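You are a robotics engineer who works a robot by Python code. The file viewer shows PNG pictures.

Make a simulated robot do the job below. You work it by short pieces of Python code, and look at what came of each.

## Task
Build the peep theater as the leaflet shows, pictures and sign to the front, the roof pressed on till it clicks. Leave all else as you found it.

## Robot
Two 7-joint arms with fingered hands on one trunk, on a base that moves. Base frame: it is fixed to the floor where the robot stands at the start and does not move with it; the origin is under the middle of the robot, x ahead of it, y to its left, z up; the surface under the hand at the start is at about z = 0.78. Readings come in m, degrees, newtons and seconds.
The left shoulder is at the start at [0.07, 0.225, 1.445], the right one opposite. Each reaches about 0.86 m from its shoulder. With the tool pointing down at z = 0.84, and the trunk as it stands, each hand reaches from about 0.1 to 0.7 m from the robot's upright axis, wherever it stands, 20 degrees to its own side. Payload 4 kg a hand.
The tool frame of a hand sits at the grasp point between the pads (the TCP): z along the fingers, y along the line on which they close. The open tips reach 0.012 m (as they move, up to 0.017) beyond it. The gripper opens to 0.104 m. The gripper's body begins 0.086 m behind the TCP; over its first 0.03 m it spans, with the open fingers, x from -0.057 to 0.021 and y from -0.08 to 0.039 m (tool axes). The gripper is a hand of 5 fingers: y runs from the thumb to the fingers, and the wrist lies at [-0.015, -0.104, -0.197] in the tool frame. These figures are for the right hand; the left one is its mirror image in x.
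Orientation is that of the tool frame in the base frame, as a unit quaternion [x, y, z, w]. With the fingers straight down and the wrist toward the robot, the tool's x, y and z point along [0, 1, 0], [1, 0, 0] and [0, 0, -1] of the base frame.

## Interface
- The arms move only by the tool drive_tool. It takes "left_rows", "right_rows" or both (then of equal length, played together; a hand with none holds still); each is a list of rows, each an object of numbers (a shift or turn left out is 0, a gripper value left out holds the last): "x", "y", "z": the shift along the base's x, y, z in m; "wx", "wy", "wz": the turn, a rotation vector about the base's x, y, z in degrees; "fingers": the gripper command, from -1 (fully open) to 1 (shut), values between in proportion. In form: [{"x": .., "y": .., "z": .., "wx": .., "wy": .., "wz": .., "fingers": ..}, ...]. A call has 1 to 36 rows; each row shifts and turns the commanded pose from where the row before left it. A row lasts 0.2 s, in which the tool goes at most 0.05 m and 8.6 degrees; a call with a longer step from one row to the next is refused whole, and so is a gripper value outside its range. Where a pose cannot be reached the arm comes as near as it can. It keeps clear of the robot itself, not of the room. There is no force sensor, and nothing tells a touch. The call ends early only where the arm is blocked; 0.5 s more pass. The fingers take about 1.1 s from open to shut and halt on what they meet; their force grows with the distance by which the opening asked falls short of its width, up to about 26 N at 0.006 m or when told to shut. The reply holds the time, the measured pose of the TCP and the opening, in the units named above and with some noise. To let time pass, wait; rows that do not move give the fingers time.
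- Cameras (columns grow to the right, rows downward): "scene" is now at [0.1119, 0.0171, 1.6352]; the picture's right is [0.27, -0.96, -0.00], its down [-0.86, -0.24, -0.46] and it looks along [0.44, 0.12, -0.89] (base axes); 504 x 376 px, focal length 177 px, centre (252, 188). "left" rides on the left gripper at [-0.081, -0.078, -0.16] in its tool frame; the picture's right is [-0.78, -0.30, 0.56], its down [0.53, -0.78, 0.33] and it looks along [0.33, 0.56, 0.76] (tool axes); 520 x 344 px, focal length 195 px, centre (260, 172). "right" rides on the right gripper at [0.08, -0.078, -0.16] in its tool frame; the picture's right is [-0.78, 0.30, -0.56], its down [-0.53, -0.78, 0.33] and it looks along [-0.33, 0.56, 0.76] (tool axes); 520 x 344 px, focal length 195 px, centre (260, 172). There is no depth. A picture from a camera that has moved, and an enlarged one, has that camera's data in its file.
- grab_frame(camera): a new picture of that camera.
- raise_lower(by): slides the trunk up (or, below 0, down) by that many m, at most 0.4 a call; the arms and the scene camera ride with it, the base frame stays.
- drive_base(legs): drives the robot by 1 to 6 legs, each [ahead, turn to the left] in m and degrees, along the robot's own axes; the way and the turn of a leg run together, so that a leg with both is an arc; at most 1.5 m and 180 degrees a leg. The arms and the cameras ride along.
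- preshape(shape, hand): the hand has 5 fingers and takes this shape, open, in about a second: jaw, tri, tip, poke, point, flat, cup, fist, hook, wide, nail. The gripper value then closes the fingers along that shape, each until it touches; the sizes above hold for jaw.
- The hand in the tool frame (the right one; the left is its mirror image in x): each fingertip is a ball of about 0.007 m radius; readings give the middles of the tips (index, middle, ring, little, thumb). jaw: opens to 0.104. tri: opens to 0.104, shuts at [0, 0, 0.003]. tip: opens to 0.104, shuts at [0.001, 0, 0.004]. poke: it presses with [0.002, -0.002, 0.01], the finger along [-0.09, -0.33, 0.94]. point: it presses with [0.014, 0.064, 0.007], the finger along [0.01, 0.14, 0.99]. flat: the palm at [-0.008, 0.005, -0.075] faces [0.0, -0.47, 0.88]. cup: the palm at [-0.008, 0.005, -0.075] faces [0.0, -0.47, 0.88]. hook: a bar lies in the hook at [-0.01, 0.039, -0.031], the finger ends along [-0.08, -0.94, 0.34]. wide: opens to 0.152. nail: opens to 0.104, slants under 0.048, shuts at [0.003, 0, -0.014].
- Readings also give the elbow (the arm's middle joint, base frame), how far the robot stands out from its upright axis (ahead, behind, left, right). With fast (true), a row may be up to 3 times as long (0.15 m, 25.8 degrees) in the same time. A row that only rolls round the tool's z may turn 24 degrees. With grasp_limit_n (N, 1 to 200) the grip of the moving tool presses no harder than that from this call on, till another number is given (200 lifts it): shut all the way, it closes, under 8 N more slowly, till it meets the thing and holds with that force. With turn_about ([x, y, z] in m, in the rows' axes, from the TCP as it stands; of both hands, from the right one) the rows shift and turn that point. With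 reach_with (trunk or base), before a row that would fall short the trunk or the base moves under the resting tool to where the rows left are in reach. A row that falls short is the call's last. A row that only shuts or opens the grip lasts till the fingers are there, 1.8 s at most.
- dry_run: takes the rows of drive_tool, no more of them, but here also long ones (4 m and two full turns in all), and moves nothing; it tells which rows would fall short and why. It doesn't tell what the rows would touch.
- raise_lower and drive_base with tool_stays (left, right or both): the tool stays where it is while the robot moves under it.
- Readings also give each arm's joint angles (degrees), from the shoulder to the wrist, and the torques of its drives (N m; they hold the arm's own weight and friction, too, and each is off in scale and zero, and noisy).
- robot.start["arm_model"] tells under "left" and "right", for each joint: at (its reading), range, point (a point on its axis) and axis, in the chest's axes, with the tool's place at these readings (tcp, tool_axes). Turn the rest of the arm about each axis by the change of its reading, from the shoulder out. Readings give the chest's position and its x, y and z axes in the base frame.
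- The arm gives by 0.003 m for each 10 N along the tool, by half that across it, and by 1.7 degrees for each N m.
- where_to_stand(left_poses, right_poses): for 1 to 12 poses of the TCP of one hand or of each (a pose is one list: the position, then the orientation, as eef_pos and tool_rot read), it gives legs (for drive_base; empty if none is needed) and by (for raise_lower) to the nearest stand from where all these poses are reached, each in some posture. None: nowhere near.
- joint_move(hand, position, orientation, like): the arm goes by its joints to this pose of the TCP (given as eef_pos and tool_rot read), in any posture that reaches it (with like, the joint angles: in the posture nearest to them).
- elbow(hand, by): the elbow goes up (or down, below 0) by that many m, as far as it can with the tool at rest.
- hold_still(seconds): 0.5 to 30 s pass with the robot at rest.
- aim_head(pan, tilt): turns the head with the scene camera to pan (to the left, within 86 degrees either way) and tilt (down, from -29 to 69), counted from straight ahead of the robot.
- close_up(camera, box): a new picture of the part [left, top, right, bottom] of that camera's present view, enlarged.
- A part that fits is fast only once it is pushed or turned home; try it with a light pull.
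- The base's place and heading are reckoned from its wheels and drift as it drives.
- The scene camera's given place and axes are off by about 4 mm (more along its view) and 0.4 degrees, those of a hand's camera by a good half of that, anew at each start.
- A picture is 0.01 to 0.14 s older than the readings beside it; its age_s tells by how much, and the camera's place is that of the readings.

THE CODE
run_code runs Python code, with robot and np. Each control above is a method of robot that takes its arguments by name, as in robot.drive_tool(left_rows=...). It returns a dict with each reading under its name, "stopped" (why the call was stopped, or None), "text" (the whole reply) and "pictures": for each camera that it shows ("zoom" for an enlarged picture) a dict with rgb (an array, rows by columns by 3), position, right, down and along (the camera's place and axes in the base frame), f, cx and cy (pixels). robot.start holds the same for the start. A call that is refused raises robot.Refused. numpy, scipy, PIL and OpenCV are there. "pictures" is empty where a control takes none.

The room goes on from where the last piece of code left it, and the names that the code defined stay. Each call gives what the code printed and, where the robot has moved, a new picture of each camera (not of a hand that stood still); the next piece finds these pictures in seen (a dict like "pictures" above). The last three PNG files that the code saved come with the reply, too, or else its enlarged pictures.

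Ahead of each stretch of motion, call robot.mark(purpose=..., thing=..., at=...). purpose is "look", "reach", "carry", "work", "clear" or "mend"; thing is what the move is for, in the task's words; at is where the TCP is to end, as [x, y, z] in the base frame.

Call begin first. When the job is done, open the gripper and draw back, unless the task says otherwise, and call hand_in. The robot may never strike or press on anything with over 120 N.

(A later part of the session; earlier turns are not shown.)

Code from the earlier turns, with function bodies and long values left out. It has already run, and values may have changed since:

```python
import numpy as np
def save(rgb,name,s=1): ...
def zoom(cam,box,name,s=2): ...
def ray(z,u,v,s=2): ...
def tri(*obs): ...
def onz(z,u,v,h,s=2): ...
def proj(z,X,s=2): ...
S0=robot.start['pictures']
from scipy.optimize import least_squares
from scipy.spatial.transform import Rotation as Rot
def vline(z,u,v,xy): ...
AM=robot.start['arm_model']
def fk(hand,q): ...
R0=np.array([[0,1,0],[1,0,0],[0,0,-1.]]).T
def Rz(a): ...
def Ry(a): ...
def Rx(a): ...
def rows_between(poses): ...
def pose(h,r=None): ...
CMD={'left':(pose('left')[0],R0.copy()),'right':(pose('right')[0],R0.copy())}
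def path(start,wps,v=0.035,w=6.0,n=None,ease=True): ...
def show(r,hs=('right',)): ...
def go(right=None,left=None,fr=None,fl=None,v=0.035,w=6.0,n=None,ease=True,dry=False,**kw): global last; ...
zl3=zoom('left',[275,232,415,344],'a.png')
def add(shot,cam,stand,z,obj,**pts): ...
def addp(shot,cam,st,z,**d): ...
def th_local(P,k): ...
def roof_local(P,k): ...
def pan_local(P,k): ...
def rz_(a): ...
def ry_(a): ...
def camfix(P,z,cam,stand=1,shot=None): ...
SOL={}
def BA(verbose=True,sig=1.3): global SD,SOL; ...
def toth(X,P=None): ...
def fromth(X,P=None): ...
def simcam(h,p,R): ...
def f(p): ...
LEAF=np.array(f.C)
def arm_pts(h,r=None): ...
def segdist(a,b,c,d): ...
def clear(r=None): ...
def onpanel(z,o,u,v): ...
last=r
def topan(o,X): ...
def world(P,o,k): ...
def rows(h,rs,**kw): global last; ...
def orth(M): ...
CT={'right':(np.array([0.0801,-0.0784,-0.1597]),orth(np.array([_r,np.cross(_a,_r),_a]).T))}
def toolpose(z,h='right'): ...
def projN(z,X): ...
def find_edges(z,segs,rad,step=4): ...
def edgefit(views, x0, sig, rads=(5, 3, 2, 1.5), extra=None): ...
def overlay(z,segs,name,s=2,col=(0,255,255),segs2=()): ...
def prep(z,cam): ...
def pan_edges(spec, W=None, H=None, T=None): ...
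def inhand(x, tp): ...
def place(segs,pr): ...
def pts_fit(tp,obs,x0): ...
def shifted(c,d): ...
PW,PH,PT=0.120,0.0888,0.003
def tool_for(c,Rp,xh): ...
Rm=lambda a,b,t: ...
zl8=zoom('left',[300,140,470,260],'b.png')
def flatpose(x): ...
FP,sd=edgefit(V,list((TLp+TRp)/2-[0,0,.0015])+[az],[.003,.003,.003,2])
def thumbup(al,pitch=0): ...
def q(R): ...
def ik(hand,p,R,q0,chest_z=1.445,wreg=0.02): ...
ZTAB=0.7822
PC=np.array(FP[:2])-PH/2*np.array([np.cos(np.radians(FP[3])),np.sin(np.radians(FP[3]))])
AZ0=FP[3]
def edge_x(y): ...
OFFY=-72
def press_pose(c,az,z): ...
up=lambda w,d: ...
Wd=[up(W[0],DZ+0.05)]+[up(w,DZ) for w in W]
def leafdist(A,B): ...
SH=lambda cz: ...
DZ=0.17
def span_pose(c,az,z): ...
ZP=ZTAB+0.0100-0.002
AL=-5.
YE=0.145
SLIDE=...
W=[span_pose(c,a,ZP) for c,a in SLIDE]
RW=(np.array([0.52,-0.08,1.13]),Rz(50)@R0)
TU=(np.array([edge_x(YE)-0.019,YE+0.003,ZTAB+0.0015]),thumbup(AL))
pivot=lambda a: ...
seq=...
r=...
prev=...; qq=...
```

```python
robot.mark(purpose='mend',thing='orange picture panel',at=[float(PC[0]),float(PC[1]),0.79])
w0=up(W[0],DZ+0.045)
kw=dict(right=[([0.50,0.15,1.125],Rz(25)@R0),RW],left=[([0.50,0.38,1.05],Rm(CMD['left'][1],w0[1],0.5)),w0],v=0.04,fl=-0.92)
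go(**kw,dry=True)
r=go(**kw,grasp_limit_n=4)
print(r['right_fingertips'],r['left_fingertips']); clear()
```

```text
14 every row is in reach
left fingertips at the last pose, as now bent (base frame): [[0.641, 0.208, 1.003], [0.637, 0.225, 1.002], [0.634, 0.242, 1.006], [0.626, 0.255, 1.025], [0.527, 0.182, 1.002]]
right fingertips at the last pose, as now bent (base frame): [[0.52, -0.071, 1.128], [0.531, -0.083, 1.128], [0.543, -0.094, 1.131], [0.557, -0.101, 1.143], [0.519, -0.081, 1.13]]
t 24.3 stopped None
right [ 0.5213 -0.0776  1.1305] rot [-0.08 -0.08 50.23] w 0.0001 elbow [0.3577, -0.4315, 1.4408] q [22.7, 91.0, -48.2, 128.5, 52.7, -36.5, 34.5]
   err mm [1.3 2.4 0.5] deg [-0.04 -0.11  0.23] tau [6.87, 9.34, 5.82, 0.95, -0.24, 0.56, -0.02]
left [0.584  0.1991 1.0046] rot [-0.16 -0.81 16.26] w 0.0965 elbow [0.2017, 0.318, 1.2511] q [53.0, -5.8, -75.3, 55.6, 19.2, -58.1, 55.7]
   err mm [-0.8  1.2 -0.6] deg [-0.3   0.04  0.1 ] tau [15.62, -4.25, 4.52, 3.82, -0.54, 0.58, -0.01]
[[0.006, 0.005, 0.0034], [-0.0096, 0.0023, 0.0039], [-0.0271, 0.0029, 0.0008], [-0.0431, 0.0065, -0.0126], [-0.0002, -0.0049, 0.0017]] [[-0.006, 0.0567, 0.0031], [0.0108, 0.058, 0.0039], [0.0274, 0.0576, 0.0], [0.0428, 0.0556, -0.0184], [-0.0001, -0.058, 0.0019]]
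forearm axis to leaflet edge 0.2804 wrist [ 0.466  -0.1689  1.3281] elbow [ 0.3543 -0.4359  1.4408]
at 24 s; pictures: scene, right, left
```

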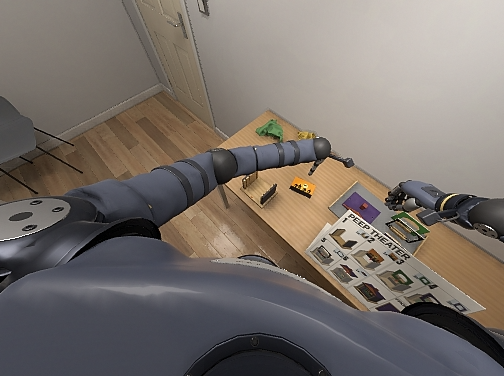

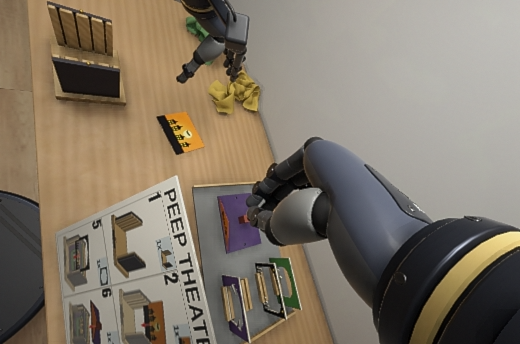

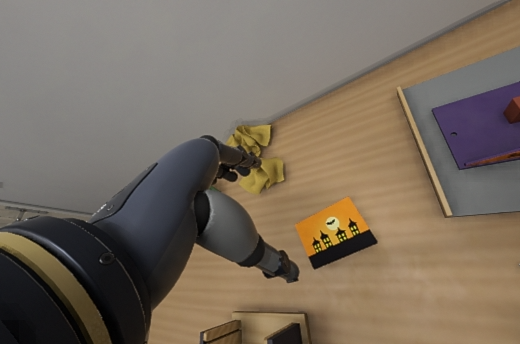

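```python
r=robot.raise_lower(by=-DZ,tool_stays='right'); last=r
CMD['left']=up(CMD['left'],-DZ); show(r,('left','right')); clear(); print(r['chest position'])
zl11=zoom('left',[230,130,420,300],'a.png')
zr11=zoom('right',[130,80,230,170],'b.png')
zs11=zoom('scene',[265,130,365,205],'c.png')
```

```text
t 26.4 stopped the arm was blocked; the commanded pose is now the measured one
left [0.5846 0.2001 0.9209] rot [-0.16 -0.65 16.26] w 0.0965 elbow [0.1999, 0.3154, 1.1723] q [52.8, -5.9, -75.6, 54.9, 19.1, -57.3, 55.8]
   err mm [-0.2  2.2 85.7] deg [-0.32  0.2   0.1 ] tau [15.61, -4.19, 4.28, 3.51, -0.54, 0.49, 0.04]
right [ 0.524  -0.0769  1.1328] rot [-0.33  0.   50.12] w 0.0001 elbow [0.339, -0.4416, 1.3957] q [30.8, 97.1, -42.2, 132.6, 70.2, -43.3, 27.5]
   err mm [4.  3.1 2.8] deg [-0.29 -0.14  0.12] tau [5.61, 9.47, 5.6, -0.4, -0.34, 0.79, 0.02]
forearm axis to leaflet edge 0.2807 wrist [ 0.4671 -0.167   1.3285] elbow [ 0.3404 -0.4425  1.3962]
[0.0011, 0.0008, 1.365]
at 26 s; pictures: scene, left, a.png, b.png, c.png
```

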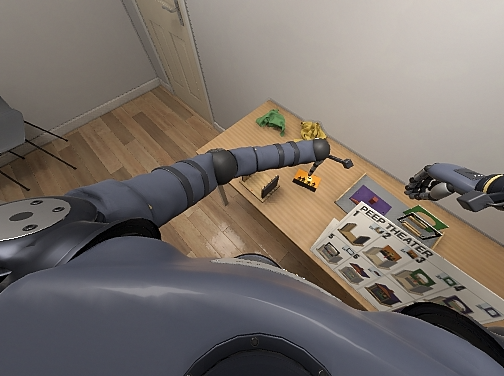

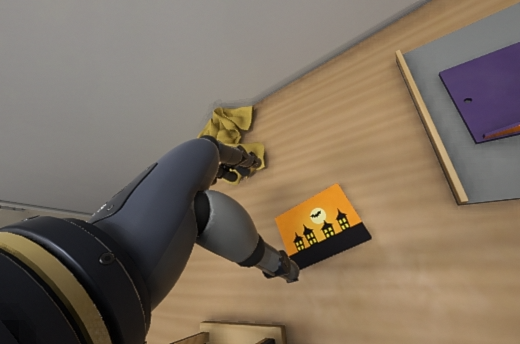

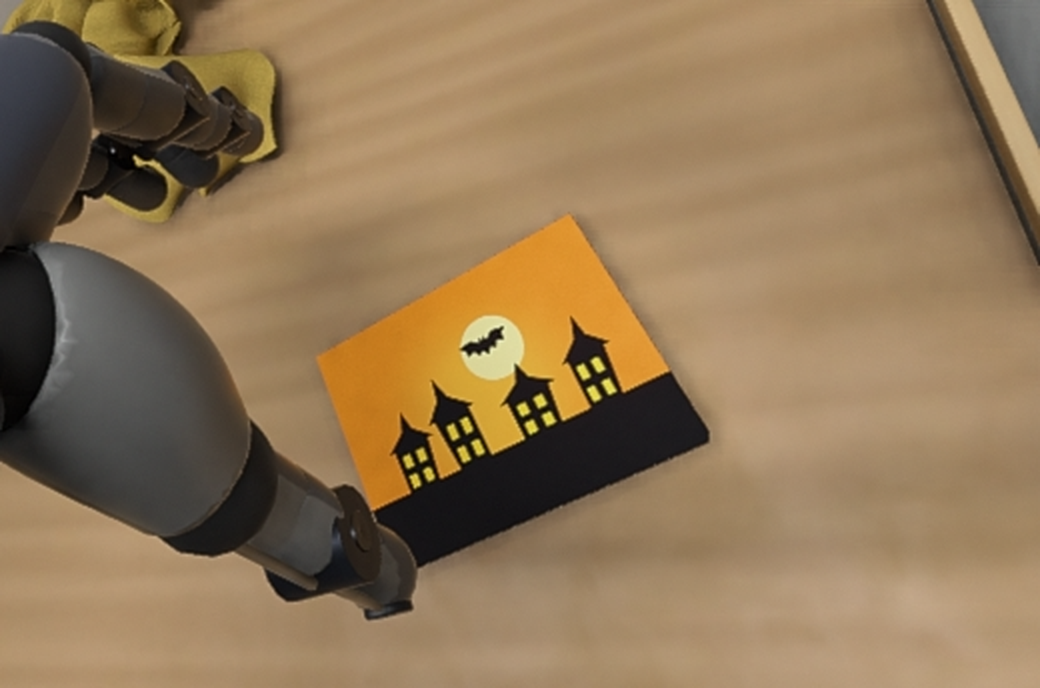

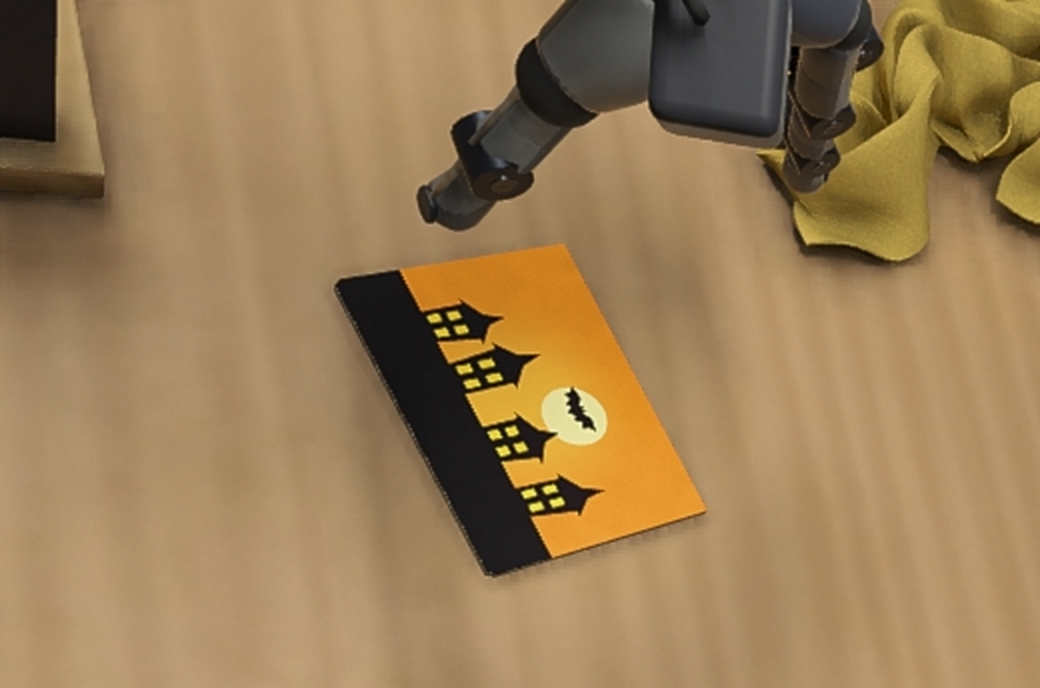

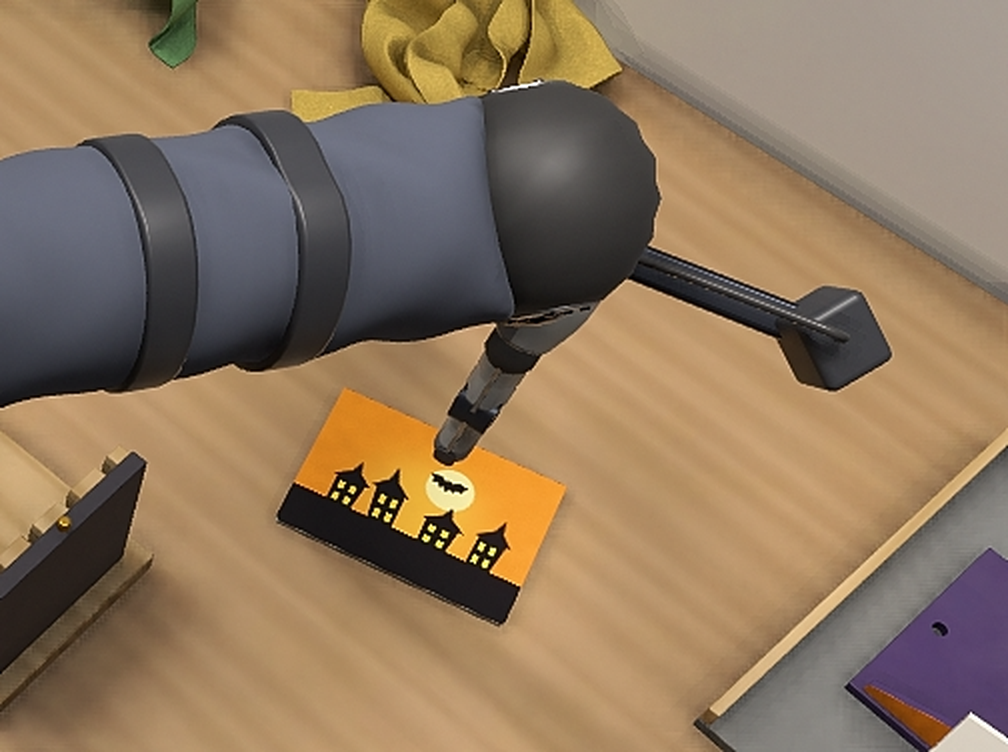

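```python
print(last['text'])
robot.mark(purpose='look',thing='right elbow and shelf',at=last['right_eef_pos'])
r=robot.aim_head(pan=-60,tilt=50); last=r
save(r['pictures']['scene']['rgb'],'a.png',2); shs=r['pictures']['scene']
```

```text
time: 26.4
left_eef_pos: [0.5846, 0.2001, 0.9209]
left_tool_rot: [0.6, 0.8, 0.003, 0.005]
left_gripper_width: 0.0965
left_shape: jaw
left_fingertips: [[-0.006, 0.0567, 0.0031], [0.0108, 0.058, 0.0039], [0.0274, 0.0576, 0.0], [0.0428, 0.0556, -0.0184], [-0.0001, -0.058, 0.0019]]
left_joint angles: [52.8, -5.9, -75.6, 54.9, 19.1, -57.3, 55.8]
left_joint torques: [15.61, -4.19, 4.28, 3.51, -0.54, 0.49, 0.04]
left_elbow: [0.1999, 0.3154, 1.1723]
right_eef_pos: [0.524, -0.0769, 1.1328]
right_tool_rot: [0.341, 0.94, -0.002, 0.002]
right_gripper_width: 0.0001
right_shape: jaw
right_fingertips: [[0.006, 0.005, 0.0034], [-0.0096, 0.0023, 0.0039], [-0.0271, 0.0029, 0.0008], [-0.0431, 0.0065, -0.0126], [-0.0002, -0.0049, 0.0017]]
right_joint angles: [30.8, 97.1, -42.2, 132.6, 70.2, -43.3, 27.5]
right_joint torques: [5.61, 9.47, 5.6, -0.4, -0.34, 0.79, 0.02]
right_elbow: [0.339, -0.4416, 1.3957]
trunk travel left (down, up): [-0.859, 0.081]
robot x, y, heading: [-0.0048, -0.0034, 30.4]
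stands out: [0.683, 0.27, 0.308, 0.625]
chest position: [0.0011, 0.0008, 1.365]
chest axes: [[0.8627, 0.5058, -0.001], [-0.5058, 0.8627, 0.0], [0.0009, 0.0005, 1.0]]
head pan, tilt: [15.7, 62.8]
stopped: the arm was blocked; the commanded pose is now the measured one
Traceback (most recent call last):
  File "code39", line 5, in <module>
    save(r['pictures']['scene']['rgb'],'a.png',2); shs=r['pictures']['scene']
         ~~~~~~~~~~~~~^^^^^^^^^
KeyError: 'scene'
at 28 s; pictures: scene
```

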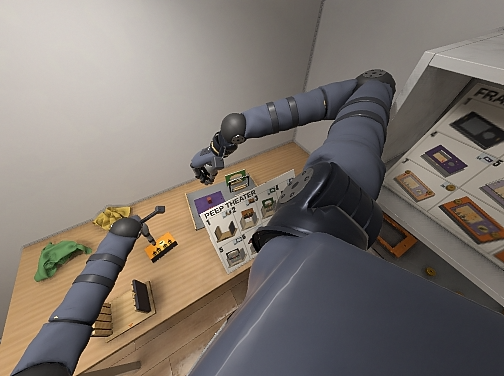

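```python
shs=seen['scene']; zsh=zoom('scene',[330,20,504,200],'a.png')
c=camfix(SOL,shs,'scene')
print(c['position'])
for uv in [(425,53),(386,120)]:
    p,d=ray(c,*uv,1); print('az',np.degrees(np.arctan2(d[1],d[0])), vline(c,uv[0]*2,uv[1]*2,(0.296,-0.497)))
print(proj(c,last['right_elbow'],1))
```

```text
[ 0.1101 -0.0091  1.5708]
az -68.21732130852823 [ 0.3038 -0.4939  1.4758]
az -68.60729820976061 [ 0.3005 -0.4952  1.3421]
[369.0322  96.2101]
at 28 s; pictures: a.png
```

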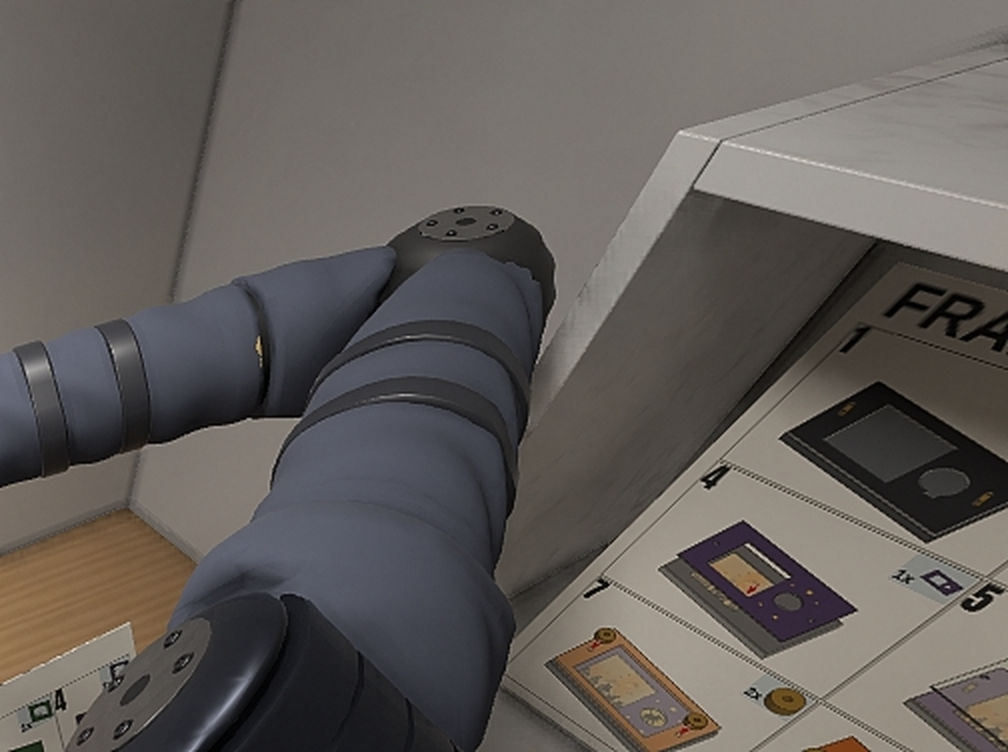

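```python
CMD['right']=pose('right'); CMD['left']=pose('left')
POST=np.array([0.30,-0.495])
RW=(np.array([0.66,-0.02,1.20]),Rz(55)@R0)
qq=np.array(last['right_joint angles'])
for p,R in path(CMD['right'],[RW],n=4,ease=False):
    qq,e,E,Wr=ik('right',p,R,qq,1.365); print(E.round(3),np.linalg.norm(E[:2]-POST).round(3))
c=simcam('right',RW[0]-[0,0,0.09],RW[1]); print([proj(c,X,1).round() for X in [fromth([.036,0,.09]),fromth([.036,0,.18]),[0.3,0.145,0.78]]])
robot.mark(purpose='mend',thing='right elbow clear of the shelf',at=RW[0].tolist())
r=go(right=[RW],v=0.035); print('post gap',np.linalg.norm(np.array(r['right_elbow'][:2])-POST))
r=robot.aim_head(pan=-5,tilt=62); last=r
```

```text
[ 0.342 -0.443  1.393] 0.067
[ 0.364 -0.43   1.356] 0.091
[ 0.388 -0.408  1.323] 0.124
[ 0.413 -0.379  1.302] 0.161
[ 0.436 -0.347  1.292] 0.201
[array([29., 33.]), array([  6., -27.]), array([-104.,  167.])]
t 29.9 stopped None
right [ 0.659  -0.0199  1.1988] rot [ 0.25 -0.08 54.98] w 0.0001 elbow [0.4347, -0.3484, 1.284] q [51.8, 64.2, -34.3, 100.5, 76.6, -75.0, 1.2]
   err mm [-1.   0.1 -1.2] deg [ 0.25  0.04 -0.02] tau [12.98, 5.93, 6.37, 1.39, -0.05, 0.72, 0.04]
post gap 0.19908704126587445
at 32 s; pictures: scene, right
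```

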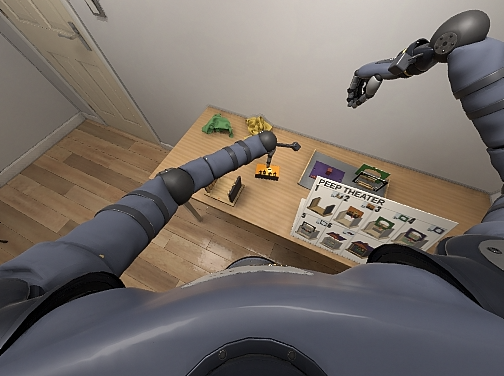

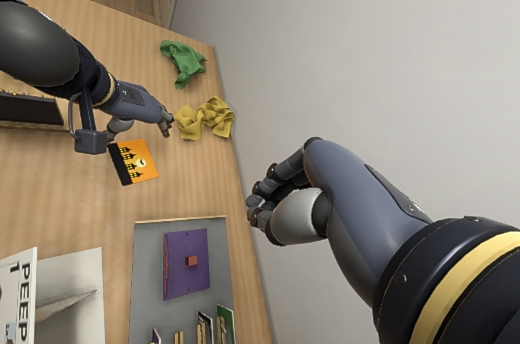

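```python
robot.mark(purpose='mend',thing='orange picture panel',at=[float(PC[0]),float(PC[1]),0.79])
r=robot.raise_lower(by=-0.089); last=r
CMD['left']=up(CMD['left'],-0.089); CMD['right']=up(CMD['right'],-0.089); show(r,('left','right')); print(r['chest position'])
CT['left']=(np.array([-0.0807,-0.0778,-0.1597]),orth(np.array([[-0.7755,-0.297,0.557],np.cross([0.3336,0.556,0.7613],[-0.7755,-0.297,0.557]),[0.3336,0.556,0.7613]]).T))
for z,pp,qv in [(S0['left'],[0.6067,0.0671,1.0535],[0.707,0.707,0.001,0]),(zl3,[0.49,0.3653,1.0533],[0.497,0.868,0,-0.001]),(zl8,[0.4091,0.5311,1.05],[0.844,0.508,-0.089,0.147]),(zl11,[0.5846,0.2001,0.9209],[0.6,0.8,0.003,0.005])]:
    R=Rot.from_quat(qv).as_matrix(); print(R.T@(z['position']-pp),R.T@z['right'],R.T@z['along'])
zl12=zoom('left',[200,130,420,300],'a.png'); zr12=zoom('right',[70,100,200,220],'b.png'); zs12=zoom('scene',[235,130,315,200],'c.png')
cl=prep(zl12,'left'); cr=prep(zr12,'right'); cs=prep(zs12,'scene')
V=[(lambda x:cl,lambda x:place(pan_edges([('tf',.1,.97),('rf',.03,.95),('bf',.6,.95)]),flatpose(x))),(lambda x:cr,lambda x:place(pan_edges([('tf',.03,.97),('rf',.03,.95),('bf',.3,.95),('lf',.03,.5)]),flatpose(x)))]
FP2,sd=edgefit(V,FP,[.002,.002,.002,1]); print(FP,FP2,sd)
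overlay(cl,V[0][1](FP2),'a.png'); overlay(cr,V[1][1](FP2),'b.png')
```

```text
t 33.2 stopped None
left [0.583  0.1986 0.8339] rot [-0.08 -0.89 16.26] w 0.0965 elbow [0.2008, 0.3181, 1.0849] q [53.0, -5.9, -75.9, 55.0, 19.3, -57.3, 56.1]
   err mm [-1.4 -0.1  1.9] deg [ 0.11 -0.23  0.  ] tau [15.69, -4.99, 4.1, 3.15, -0.55, 0.57, -0.01]
right [ 0.6578 -0.0215  1.1115] rot [ 0.08 -0.25 54.98] w 0.0001 elbow [0.434, -0.3441, 1.199] q [52.2, 64.9, -35.2, 100.8, 76.9, -74.4, 1.5]
   err mm [-2.2 -1.5  0.5] deg [ 0.18 -0.18 -0.02] tau [12.06, 6.73, 6.25, 1.34, -0.14, 0.87, -0.03]
[0.0013, -0.0014, 1.2757]
[-0.081  -0.0775 -0.1595] [-0.7774 -0.2964  0.5548] [0.3332 0.554  0.763 ]
[-0.0809 -0.078  -0.1587] [-0.7778 -0.2952  0.5549] [0.3334 0.5548 0.7622]
[-0.0816 -0.0787 -0.1594] [-0.7752 -0.2951  0.5586] [0.3352 0.5573 0.7596]
[-0.0812 -0.0788 -0.1597] [-0.7755 -0.295   0.5581] [0.3353 0.5564 0.7603]
edge pts 159 median abs px 0.36 frac>1px 0.3
[ 0.6274  0.2103  0.7826 16.1623] [ 0.624   0.2092  0.785  16.3667] [0.0001 0.0001 0.0003 0.0806]
at 33 s; pictures: scene, right, left, c.png, a.png, b.png
```

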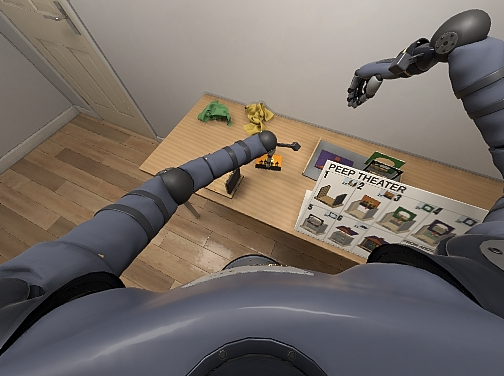

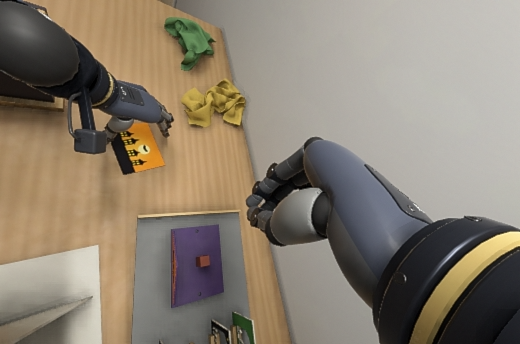

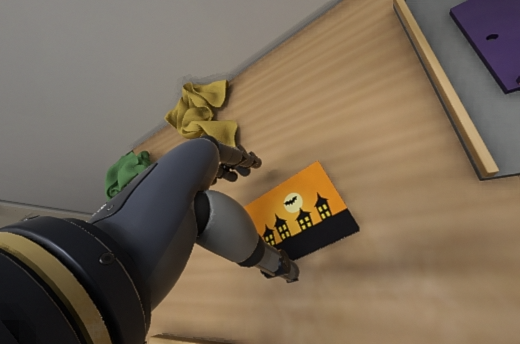

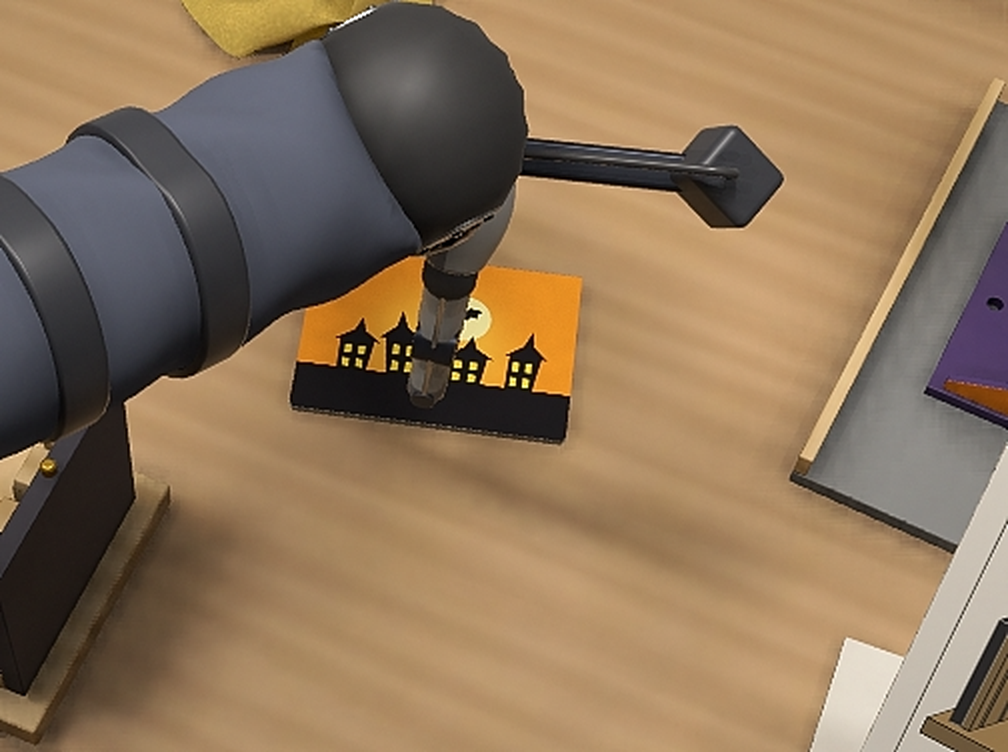

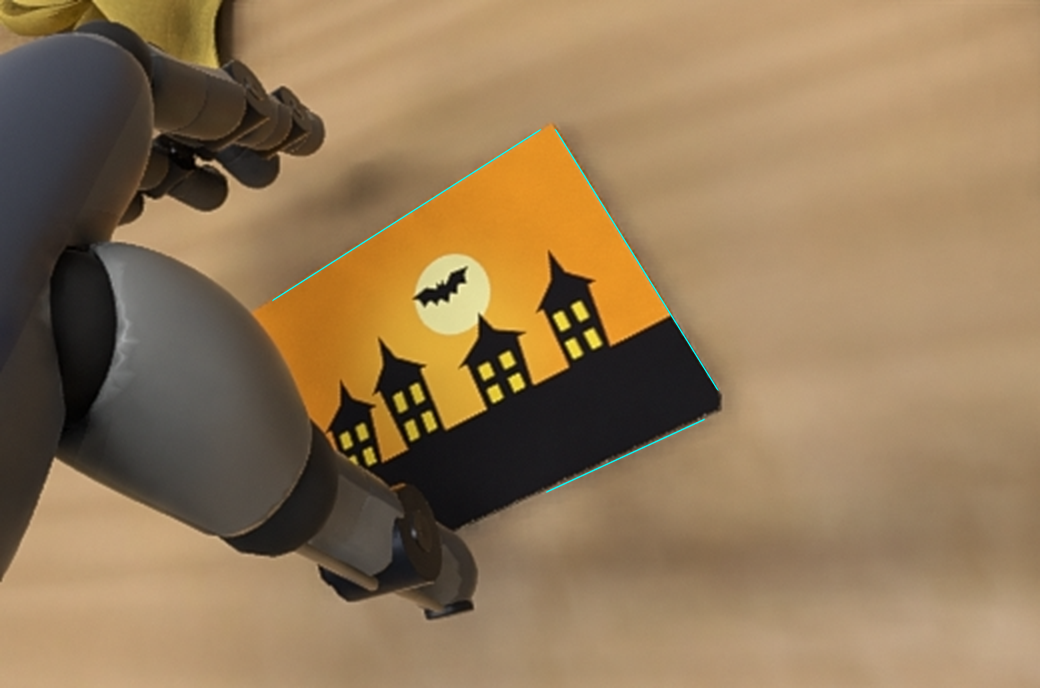

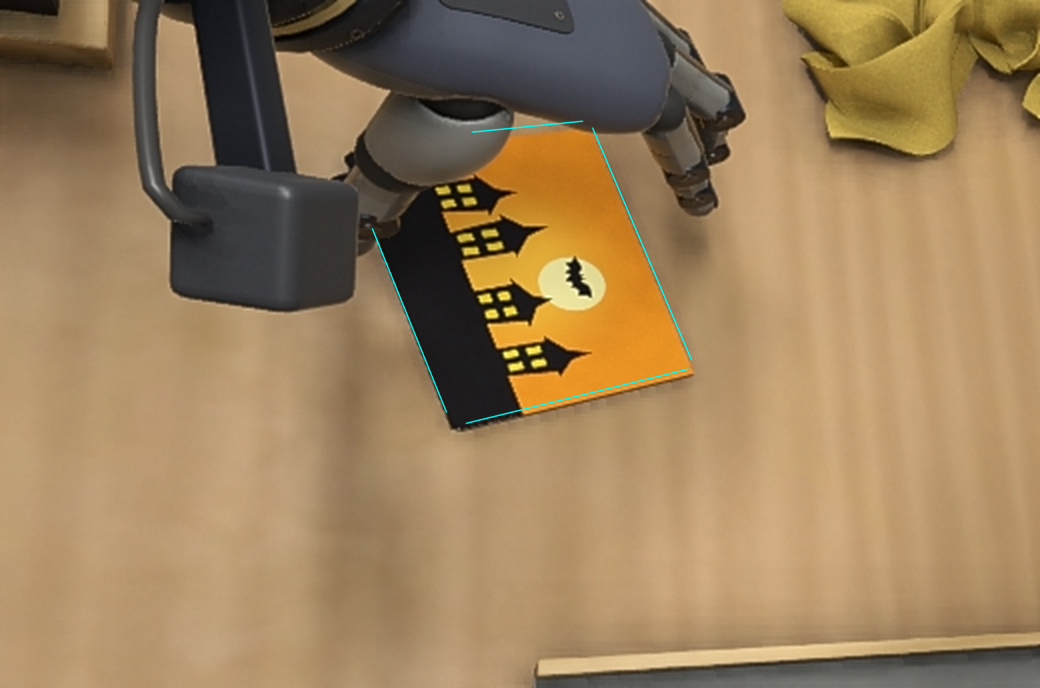

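```python
print('TR',*tri((cl,553,124),(cr,694,374)),*tri((cl,553,124),(cr,694,374),(cs,582,277)))
print('BR',*tri((cl,724,403),(cr,451,429)),*tri((cl,724,403),(cr,451,429),(cs,564,440)))
c,R=flatpose(FP); print('old',c+R@[-PT/2,-PW/2,0],c+R@[-PT/2,-PW/2,-PH])
for nm,cc,pp in (('l',cl,[(553,124),(724,403)]),('r',cr,[(694,374),(451,429)]),('s',cs,[(582,277),(564,440)])): print(nm,[onz(cc,*uv,0.7845) for uv in pp])
c11=prep(zl11,'left'); print('l11',[onz(c11,*uv,0.7845) for uv in [(569,214),(712,437),(316,358)]])
print(toolpose(zl12,'left')[0],last['left_eef_pos'])
print('peg',proj(cs,world(SOL,'th','pegR')),'bBR',proj(cs,world(SOL,'th','bBR')))
```

```text
TR [0.6415 0.151  0.7833] [1.1, 1.1] [0.6412 0.151  0.785 ] [0.6, 1.7, 1.2]
BR [0.5563 0.1271 0.7841] [1.1, 1.1] [0.5562 0.1271 0.7859] [0.8, 1.5, 0.9]
old [0.6441 0.1526 0.7841] [0.5588 0.1279 0.7841]
l [array([0.6414, 0.1517, 0.7845]), array([0.5572, 0.1276, 0.7845])]
r [array([0.6407, 0.1494, 0.7845]), array([0.5553, 0.1263, 0.7845])]
s [array([0.6426, 0.152 , 0.7845]), array([0.5576, 0.1281, 0.7845])]
l11 [array([0.642 , 0.1525, 0.7845]), array([0.5578, 0.128 , 0.7845]), array([0.6086, 0.2675, 0.7845])]
[0.5825 0.199  0.8335] [0.583, 0.1986, 0.8339]
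peg [ 49.8599 465.29  ] bBR [170.7468 484.9595]
at 33 s; pictures: none, as the robot has not moved
```

```python
PC=np.array([0.583,0.1972]); AZ0=16.0
r=go(left=[span_pose(PC,AZ0,0.7905)],v=0.015); print(r['left_fingertips'])
zl13=zoom('left',[215,130,375,300],'a.png'); zr13=zoom('right',[95,105,185,185],'b.png'); zs13=zoom('scene',[240,138,300,188],'c.png')
print(toolpose(zl13,'left')[0])
```

```text
t 34.5 stopped None
left [0.582 0.198 0.792] rot [-0.08 -1.22 15.69] w 0.0965 elbow [0.2033, 0.3056, 1.0864] q [53.9, -7.8, -85.2, 47.4, 22.1, -49.3, 61.3]
   err mm [-1.   0.8  1.5] deg [-0.16 -0.35 -0.31] tau [15.57, -4.45, 4.36, 2.94, -0.58, 0.35, 0.05]
[[-0.006, 0.0567, 0.0031], [0.0108, 0.058, 0.0039], [0.0274, 0.0576, 0.0], [0.0428, 0.0556, -0.0184], [-0.0001, -0.058, 0.0019]]
[0.5804 0.1977 0.7909]
at 34 s; pictures: scene, left, a.png, b.png, c.png
```

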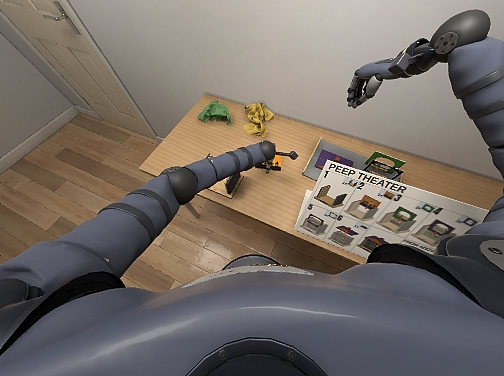

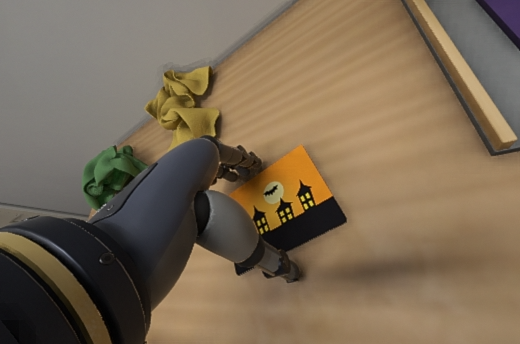

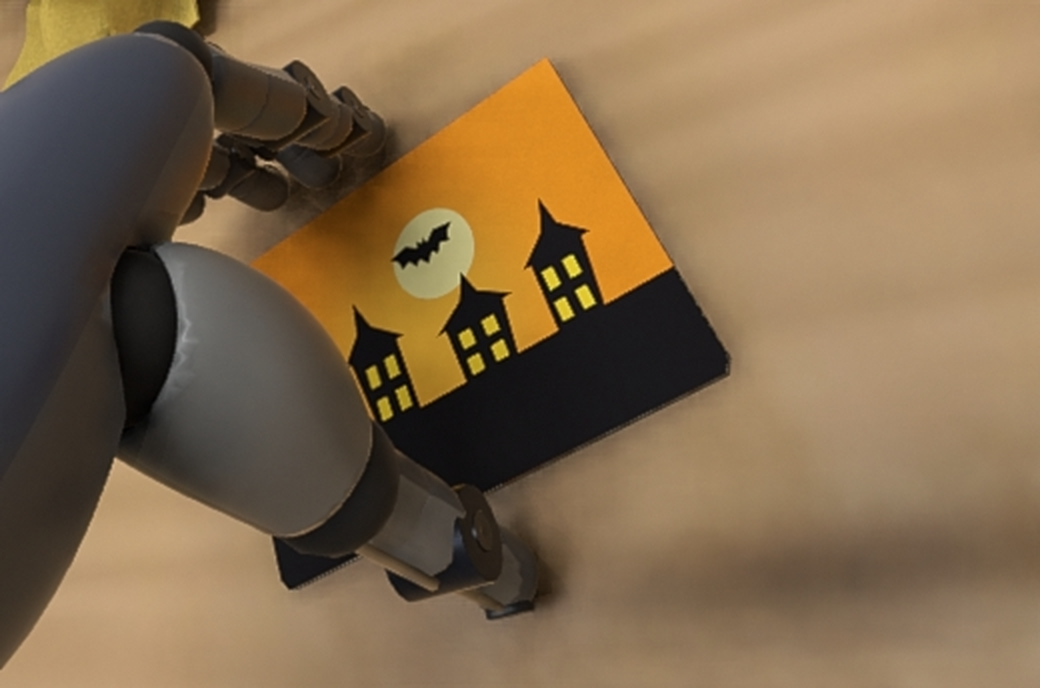

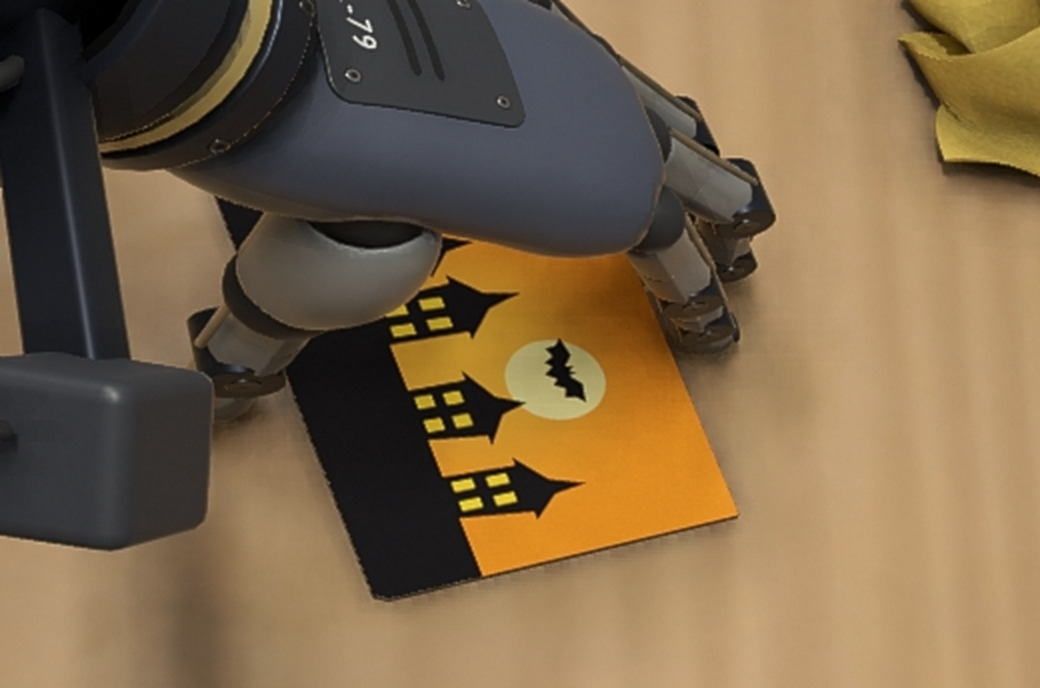

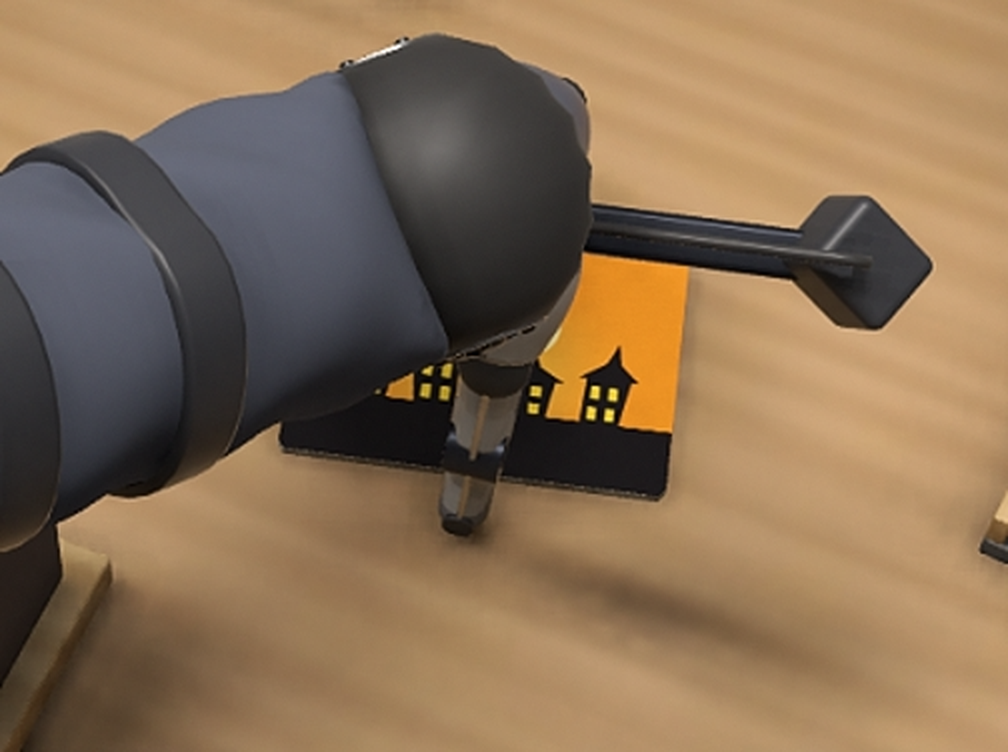

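```python
r=rows('left',[{'x':0.002,'z':-0.001,'fingers':-0.75},{'z':-0.001,'fingers':-0.635},{}],grasp_limit_n=4)
zl14=zoom('left',[215,130,375,300],'a.png'); zr14=zoom('right',[95,105,185,185],'b.png'); zs14=zoom('scene',[240,138,300,188],'c.png')
print(toolpose(zl14,'left')[0])
```

```text
t 35.5 stopped None
left [0.5842 0.1972 0.791 ] rot [ 0.   -0.81 15.85] w 0.0893 elbow [0.211, 0.3004, 1.0854] q [54.1, -8.7, -84.9, 45.4, 22.8, -48.5, 60.4]
   err mm [-0.8  0.   2.5] deg [-0.13  0.06 -0.15] tau [15.74, -4.49, 3.7, 1.83, -0.47, 0.41, -0.04]
tips [[-0.0063, 0.0505, 0.005], [0.0106, 0.0519, 0.0037], [0.0272, 0.0503, 0.0001], [0.0426, 0.0494, -0.0148], [0.0, -0.0503, 0.0037]]
[0.5853 0.1968 0.7916]
at 35 s; pictures: scene, left, a.png, b.png, c.png
```

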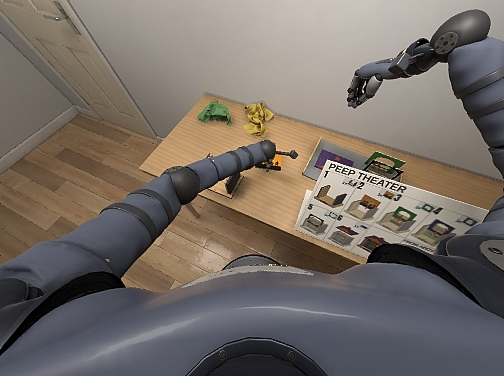

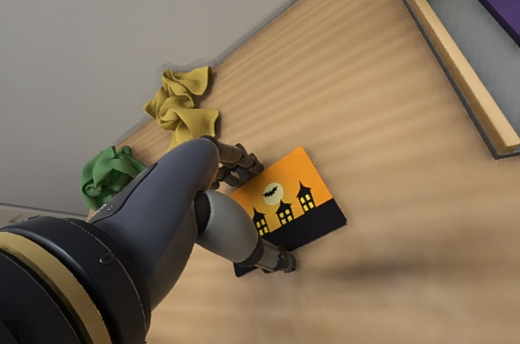

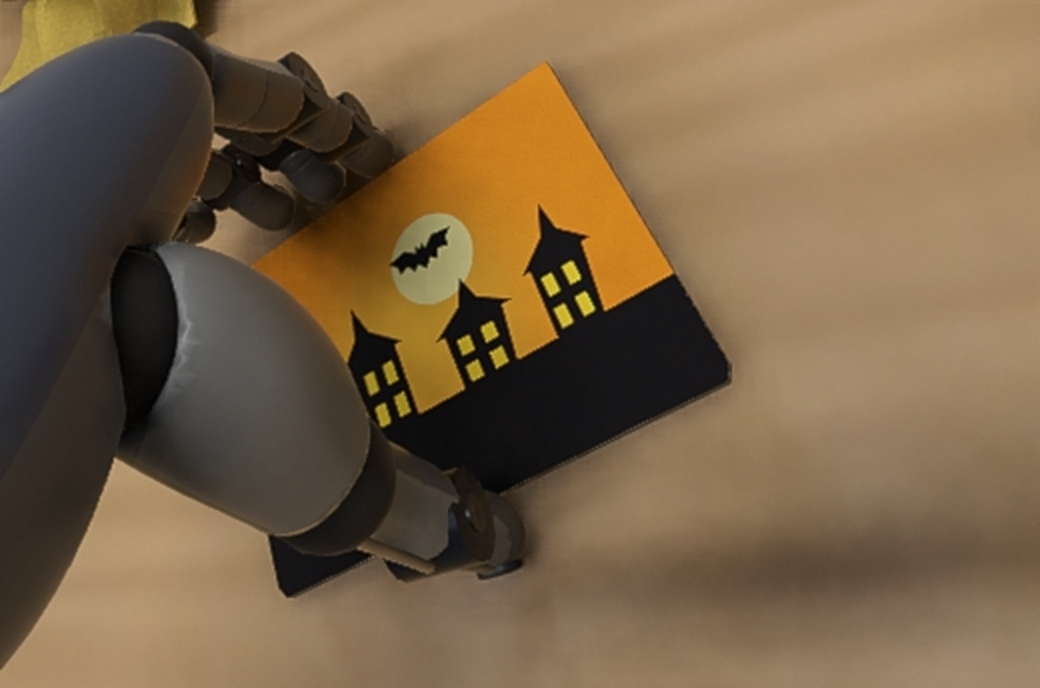

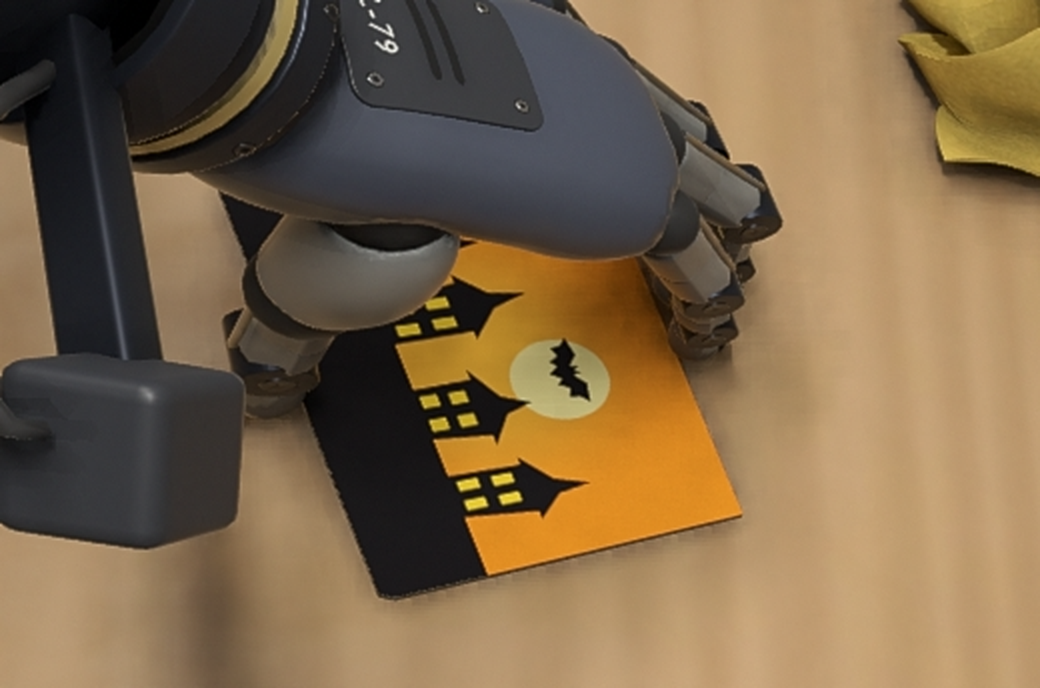

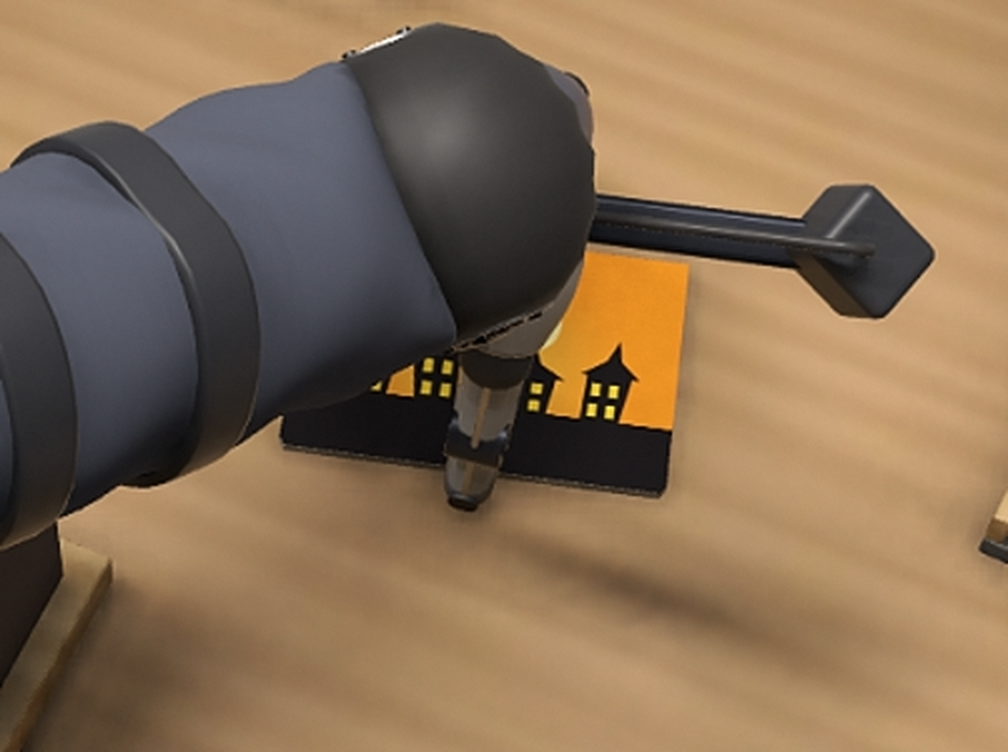

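```python
ZP=0.789
def span_pose(c,az,z): return (np.array([c[0],c[1],z]),Rz(az)@Ry(-0.7)@R0)
W=[span_pose(c,a,ZP) for c,a in SLIDE]
r=go(left=W[1:3],w=6.5,v=0.02); print(r['left_fingertips'])
zl15=zoom('left',[215,130,375,300],'a.png')
```

```text
t 39.2 stopped None
left [0.4711 0.1489 0.7916] rot [ -0.43  -1.29 -69.72] w 0.0876 elbow [0.1786, 0.374, 1.0952] q [56.6, 4.9, -89.3, 58.9, 96.1, -46.4, -60.3]
   err mm [1.1 0.9 2.6] deg [-0.37 -0.52  0.28] tau [13.32, -1.72, 3.52, 2.11, 0.23, -0.13, 0.02]
[[-0.0063, 0.0505, 0.005], [0.0112, 0.0499, 0.004], [0.0272, 0.0503, 0.0001], [0.0427, 0.0497, -0.0158], [-0.0004, -0.051, 0.003]]
at 39 s; pictures: scene, left, a.png
```

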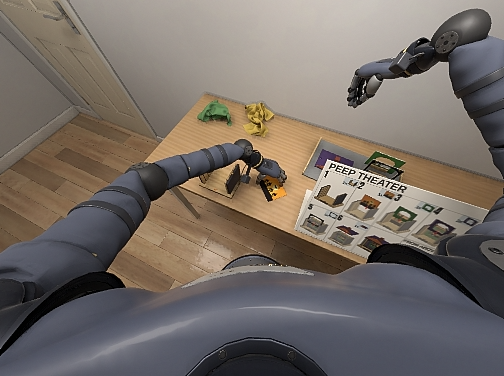

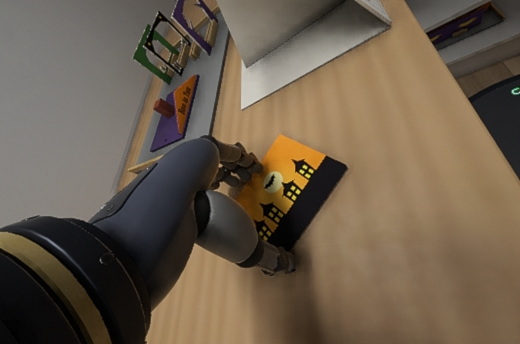

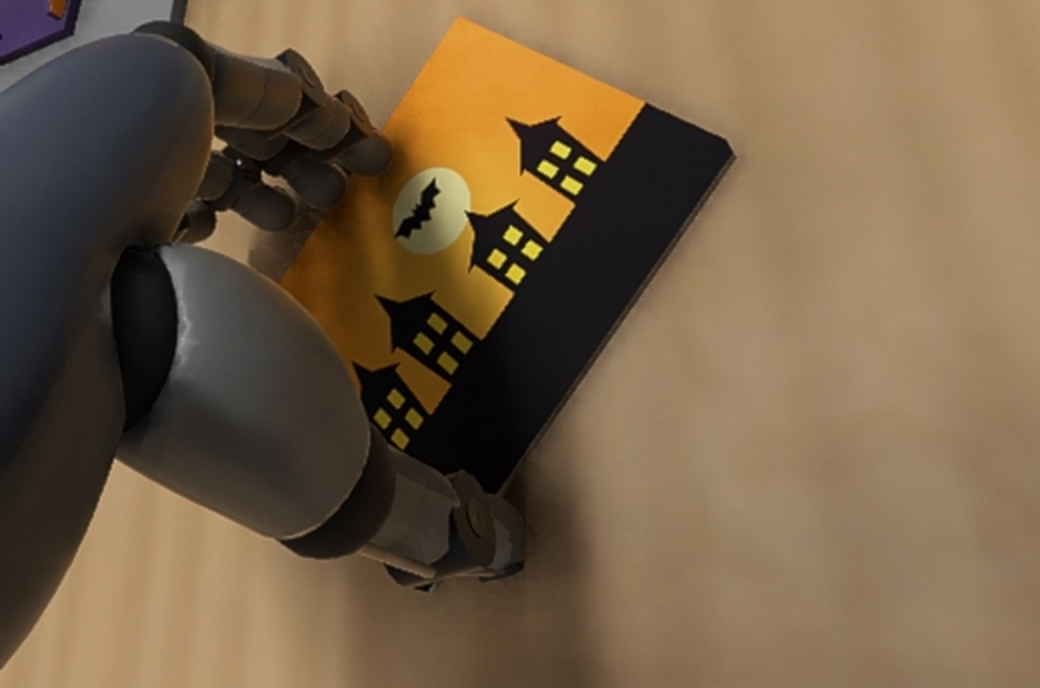

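```python
def flat_from(c,TR,BR):
    a=onz(c,*TR,0.785); b=onz(c,*BR,0.785); u=(a-b)[:2]; L=np.linalg.norm(u); u/=L
    ctr=(a+b)[:2]/2+np.array([-u[1],u[0]])*PW/2
    return ctr,np.degrees(np.arctan2(u[1],u[0])),L
cl=prep(zl15,'left'); PC,AZ,L=flat_from(cl,(461,16),(739,148)); print(PC,AZ,L)
p,R=toolpose(zl15,'left')
for t in last['left_fingertips']:
    X=p+R@t; print((rz_(-AZ)@(X-[*PC,0]))[:2],X[2])
zs15=zoom('scene',[240,150,310,210],'a.png'); zr15=zoom('right',[0,110,110,210],'b.png')
```

```text
[0.4634 0.1344] -43.31055808327911 0.0889013766592067
[ 0.0378 -0.0136] 0.7896758310781994
[0.045  0.0023] 0.7907616448808341
[0.0523 0.0165] 0.7947614337405571
[0.0583 0.0307] 0.8107314784082731
[-0.0506  0.0367] 0.7893338678331117
at 39 s; pictures: a.png, b.png
```

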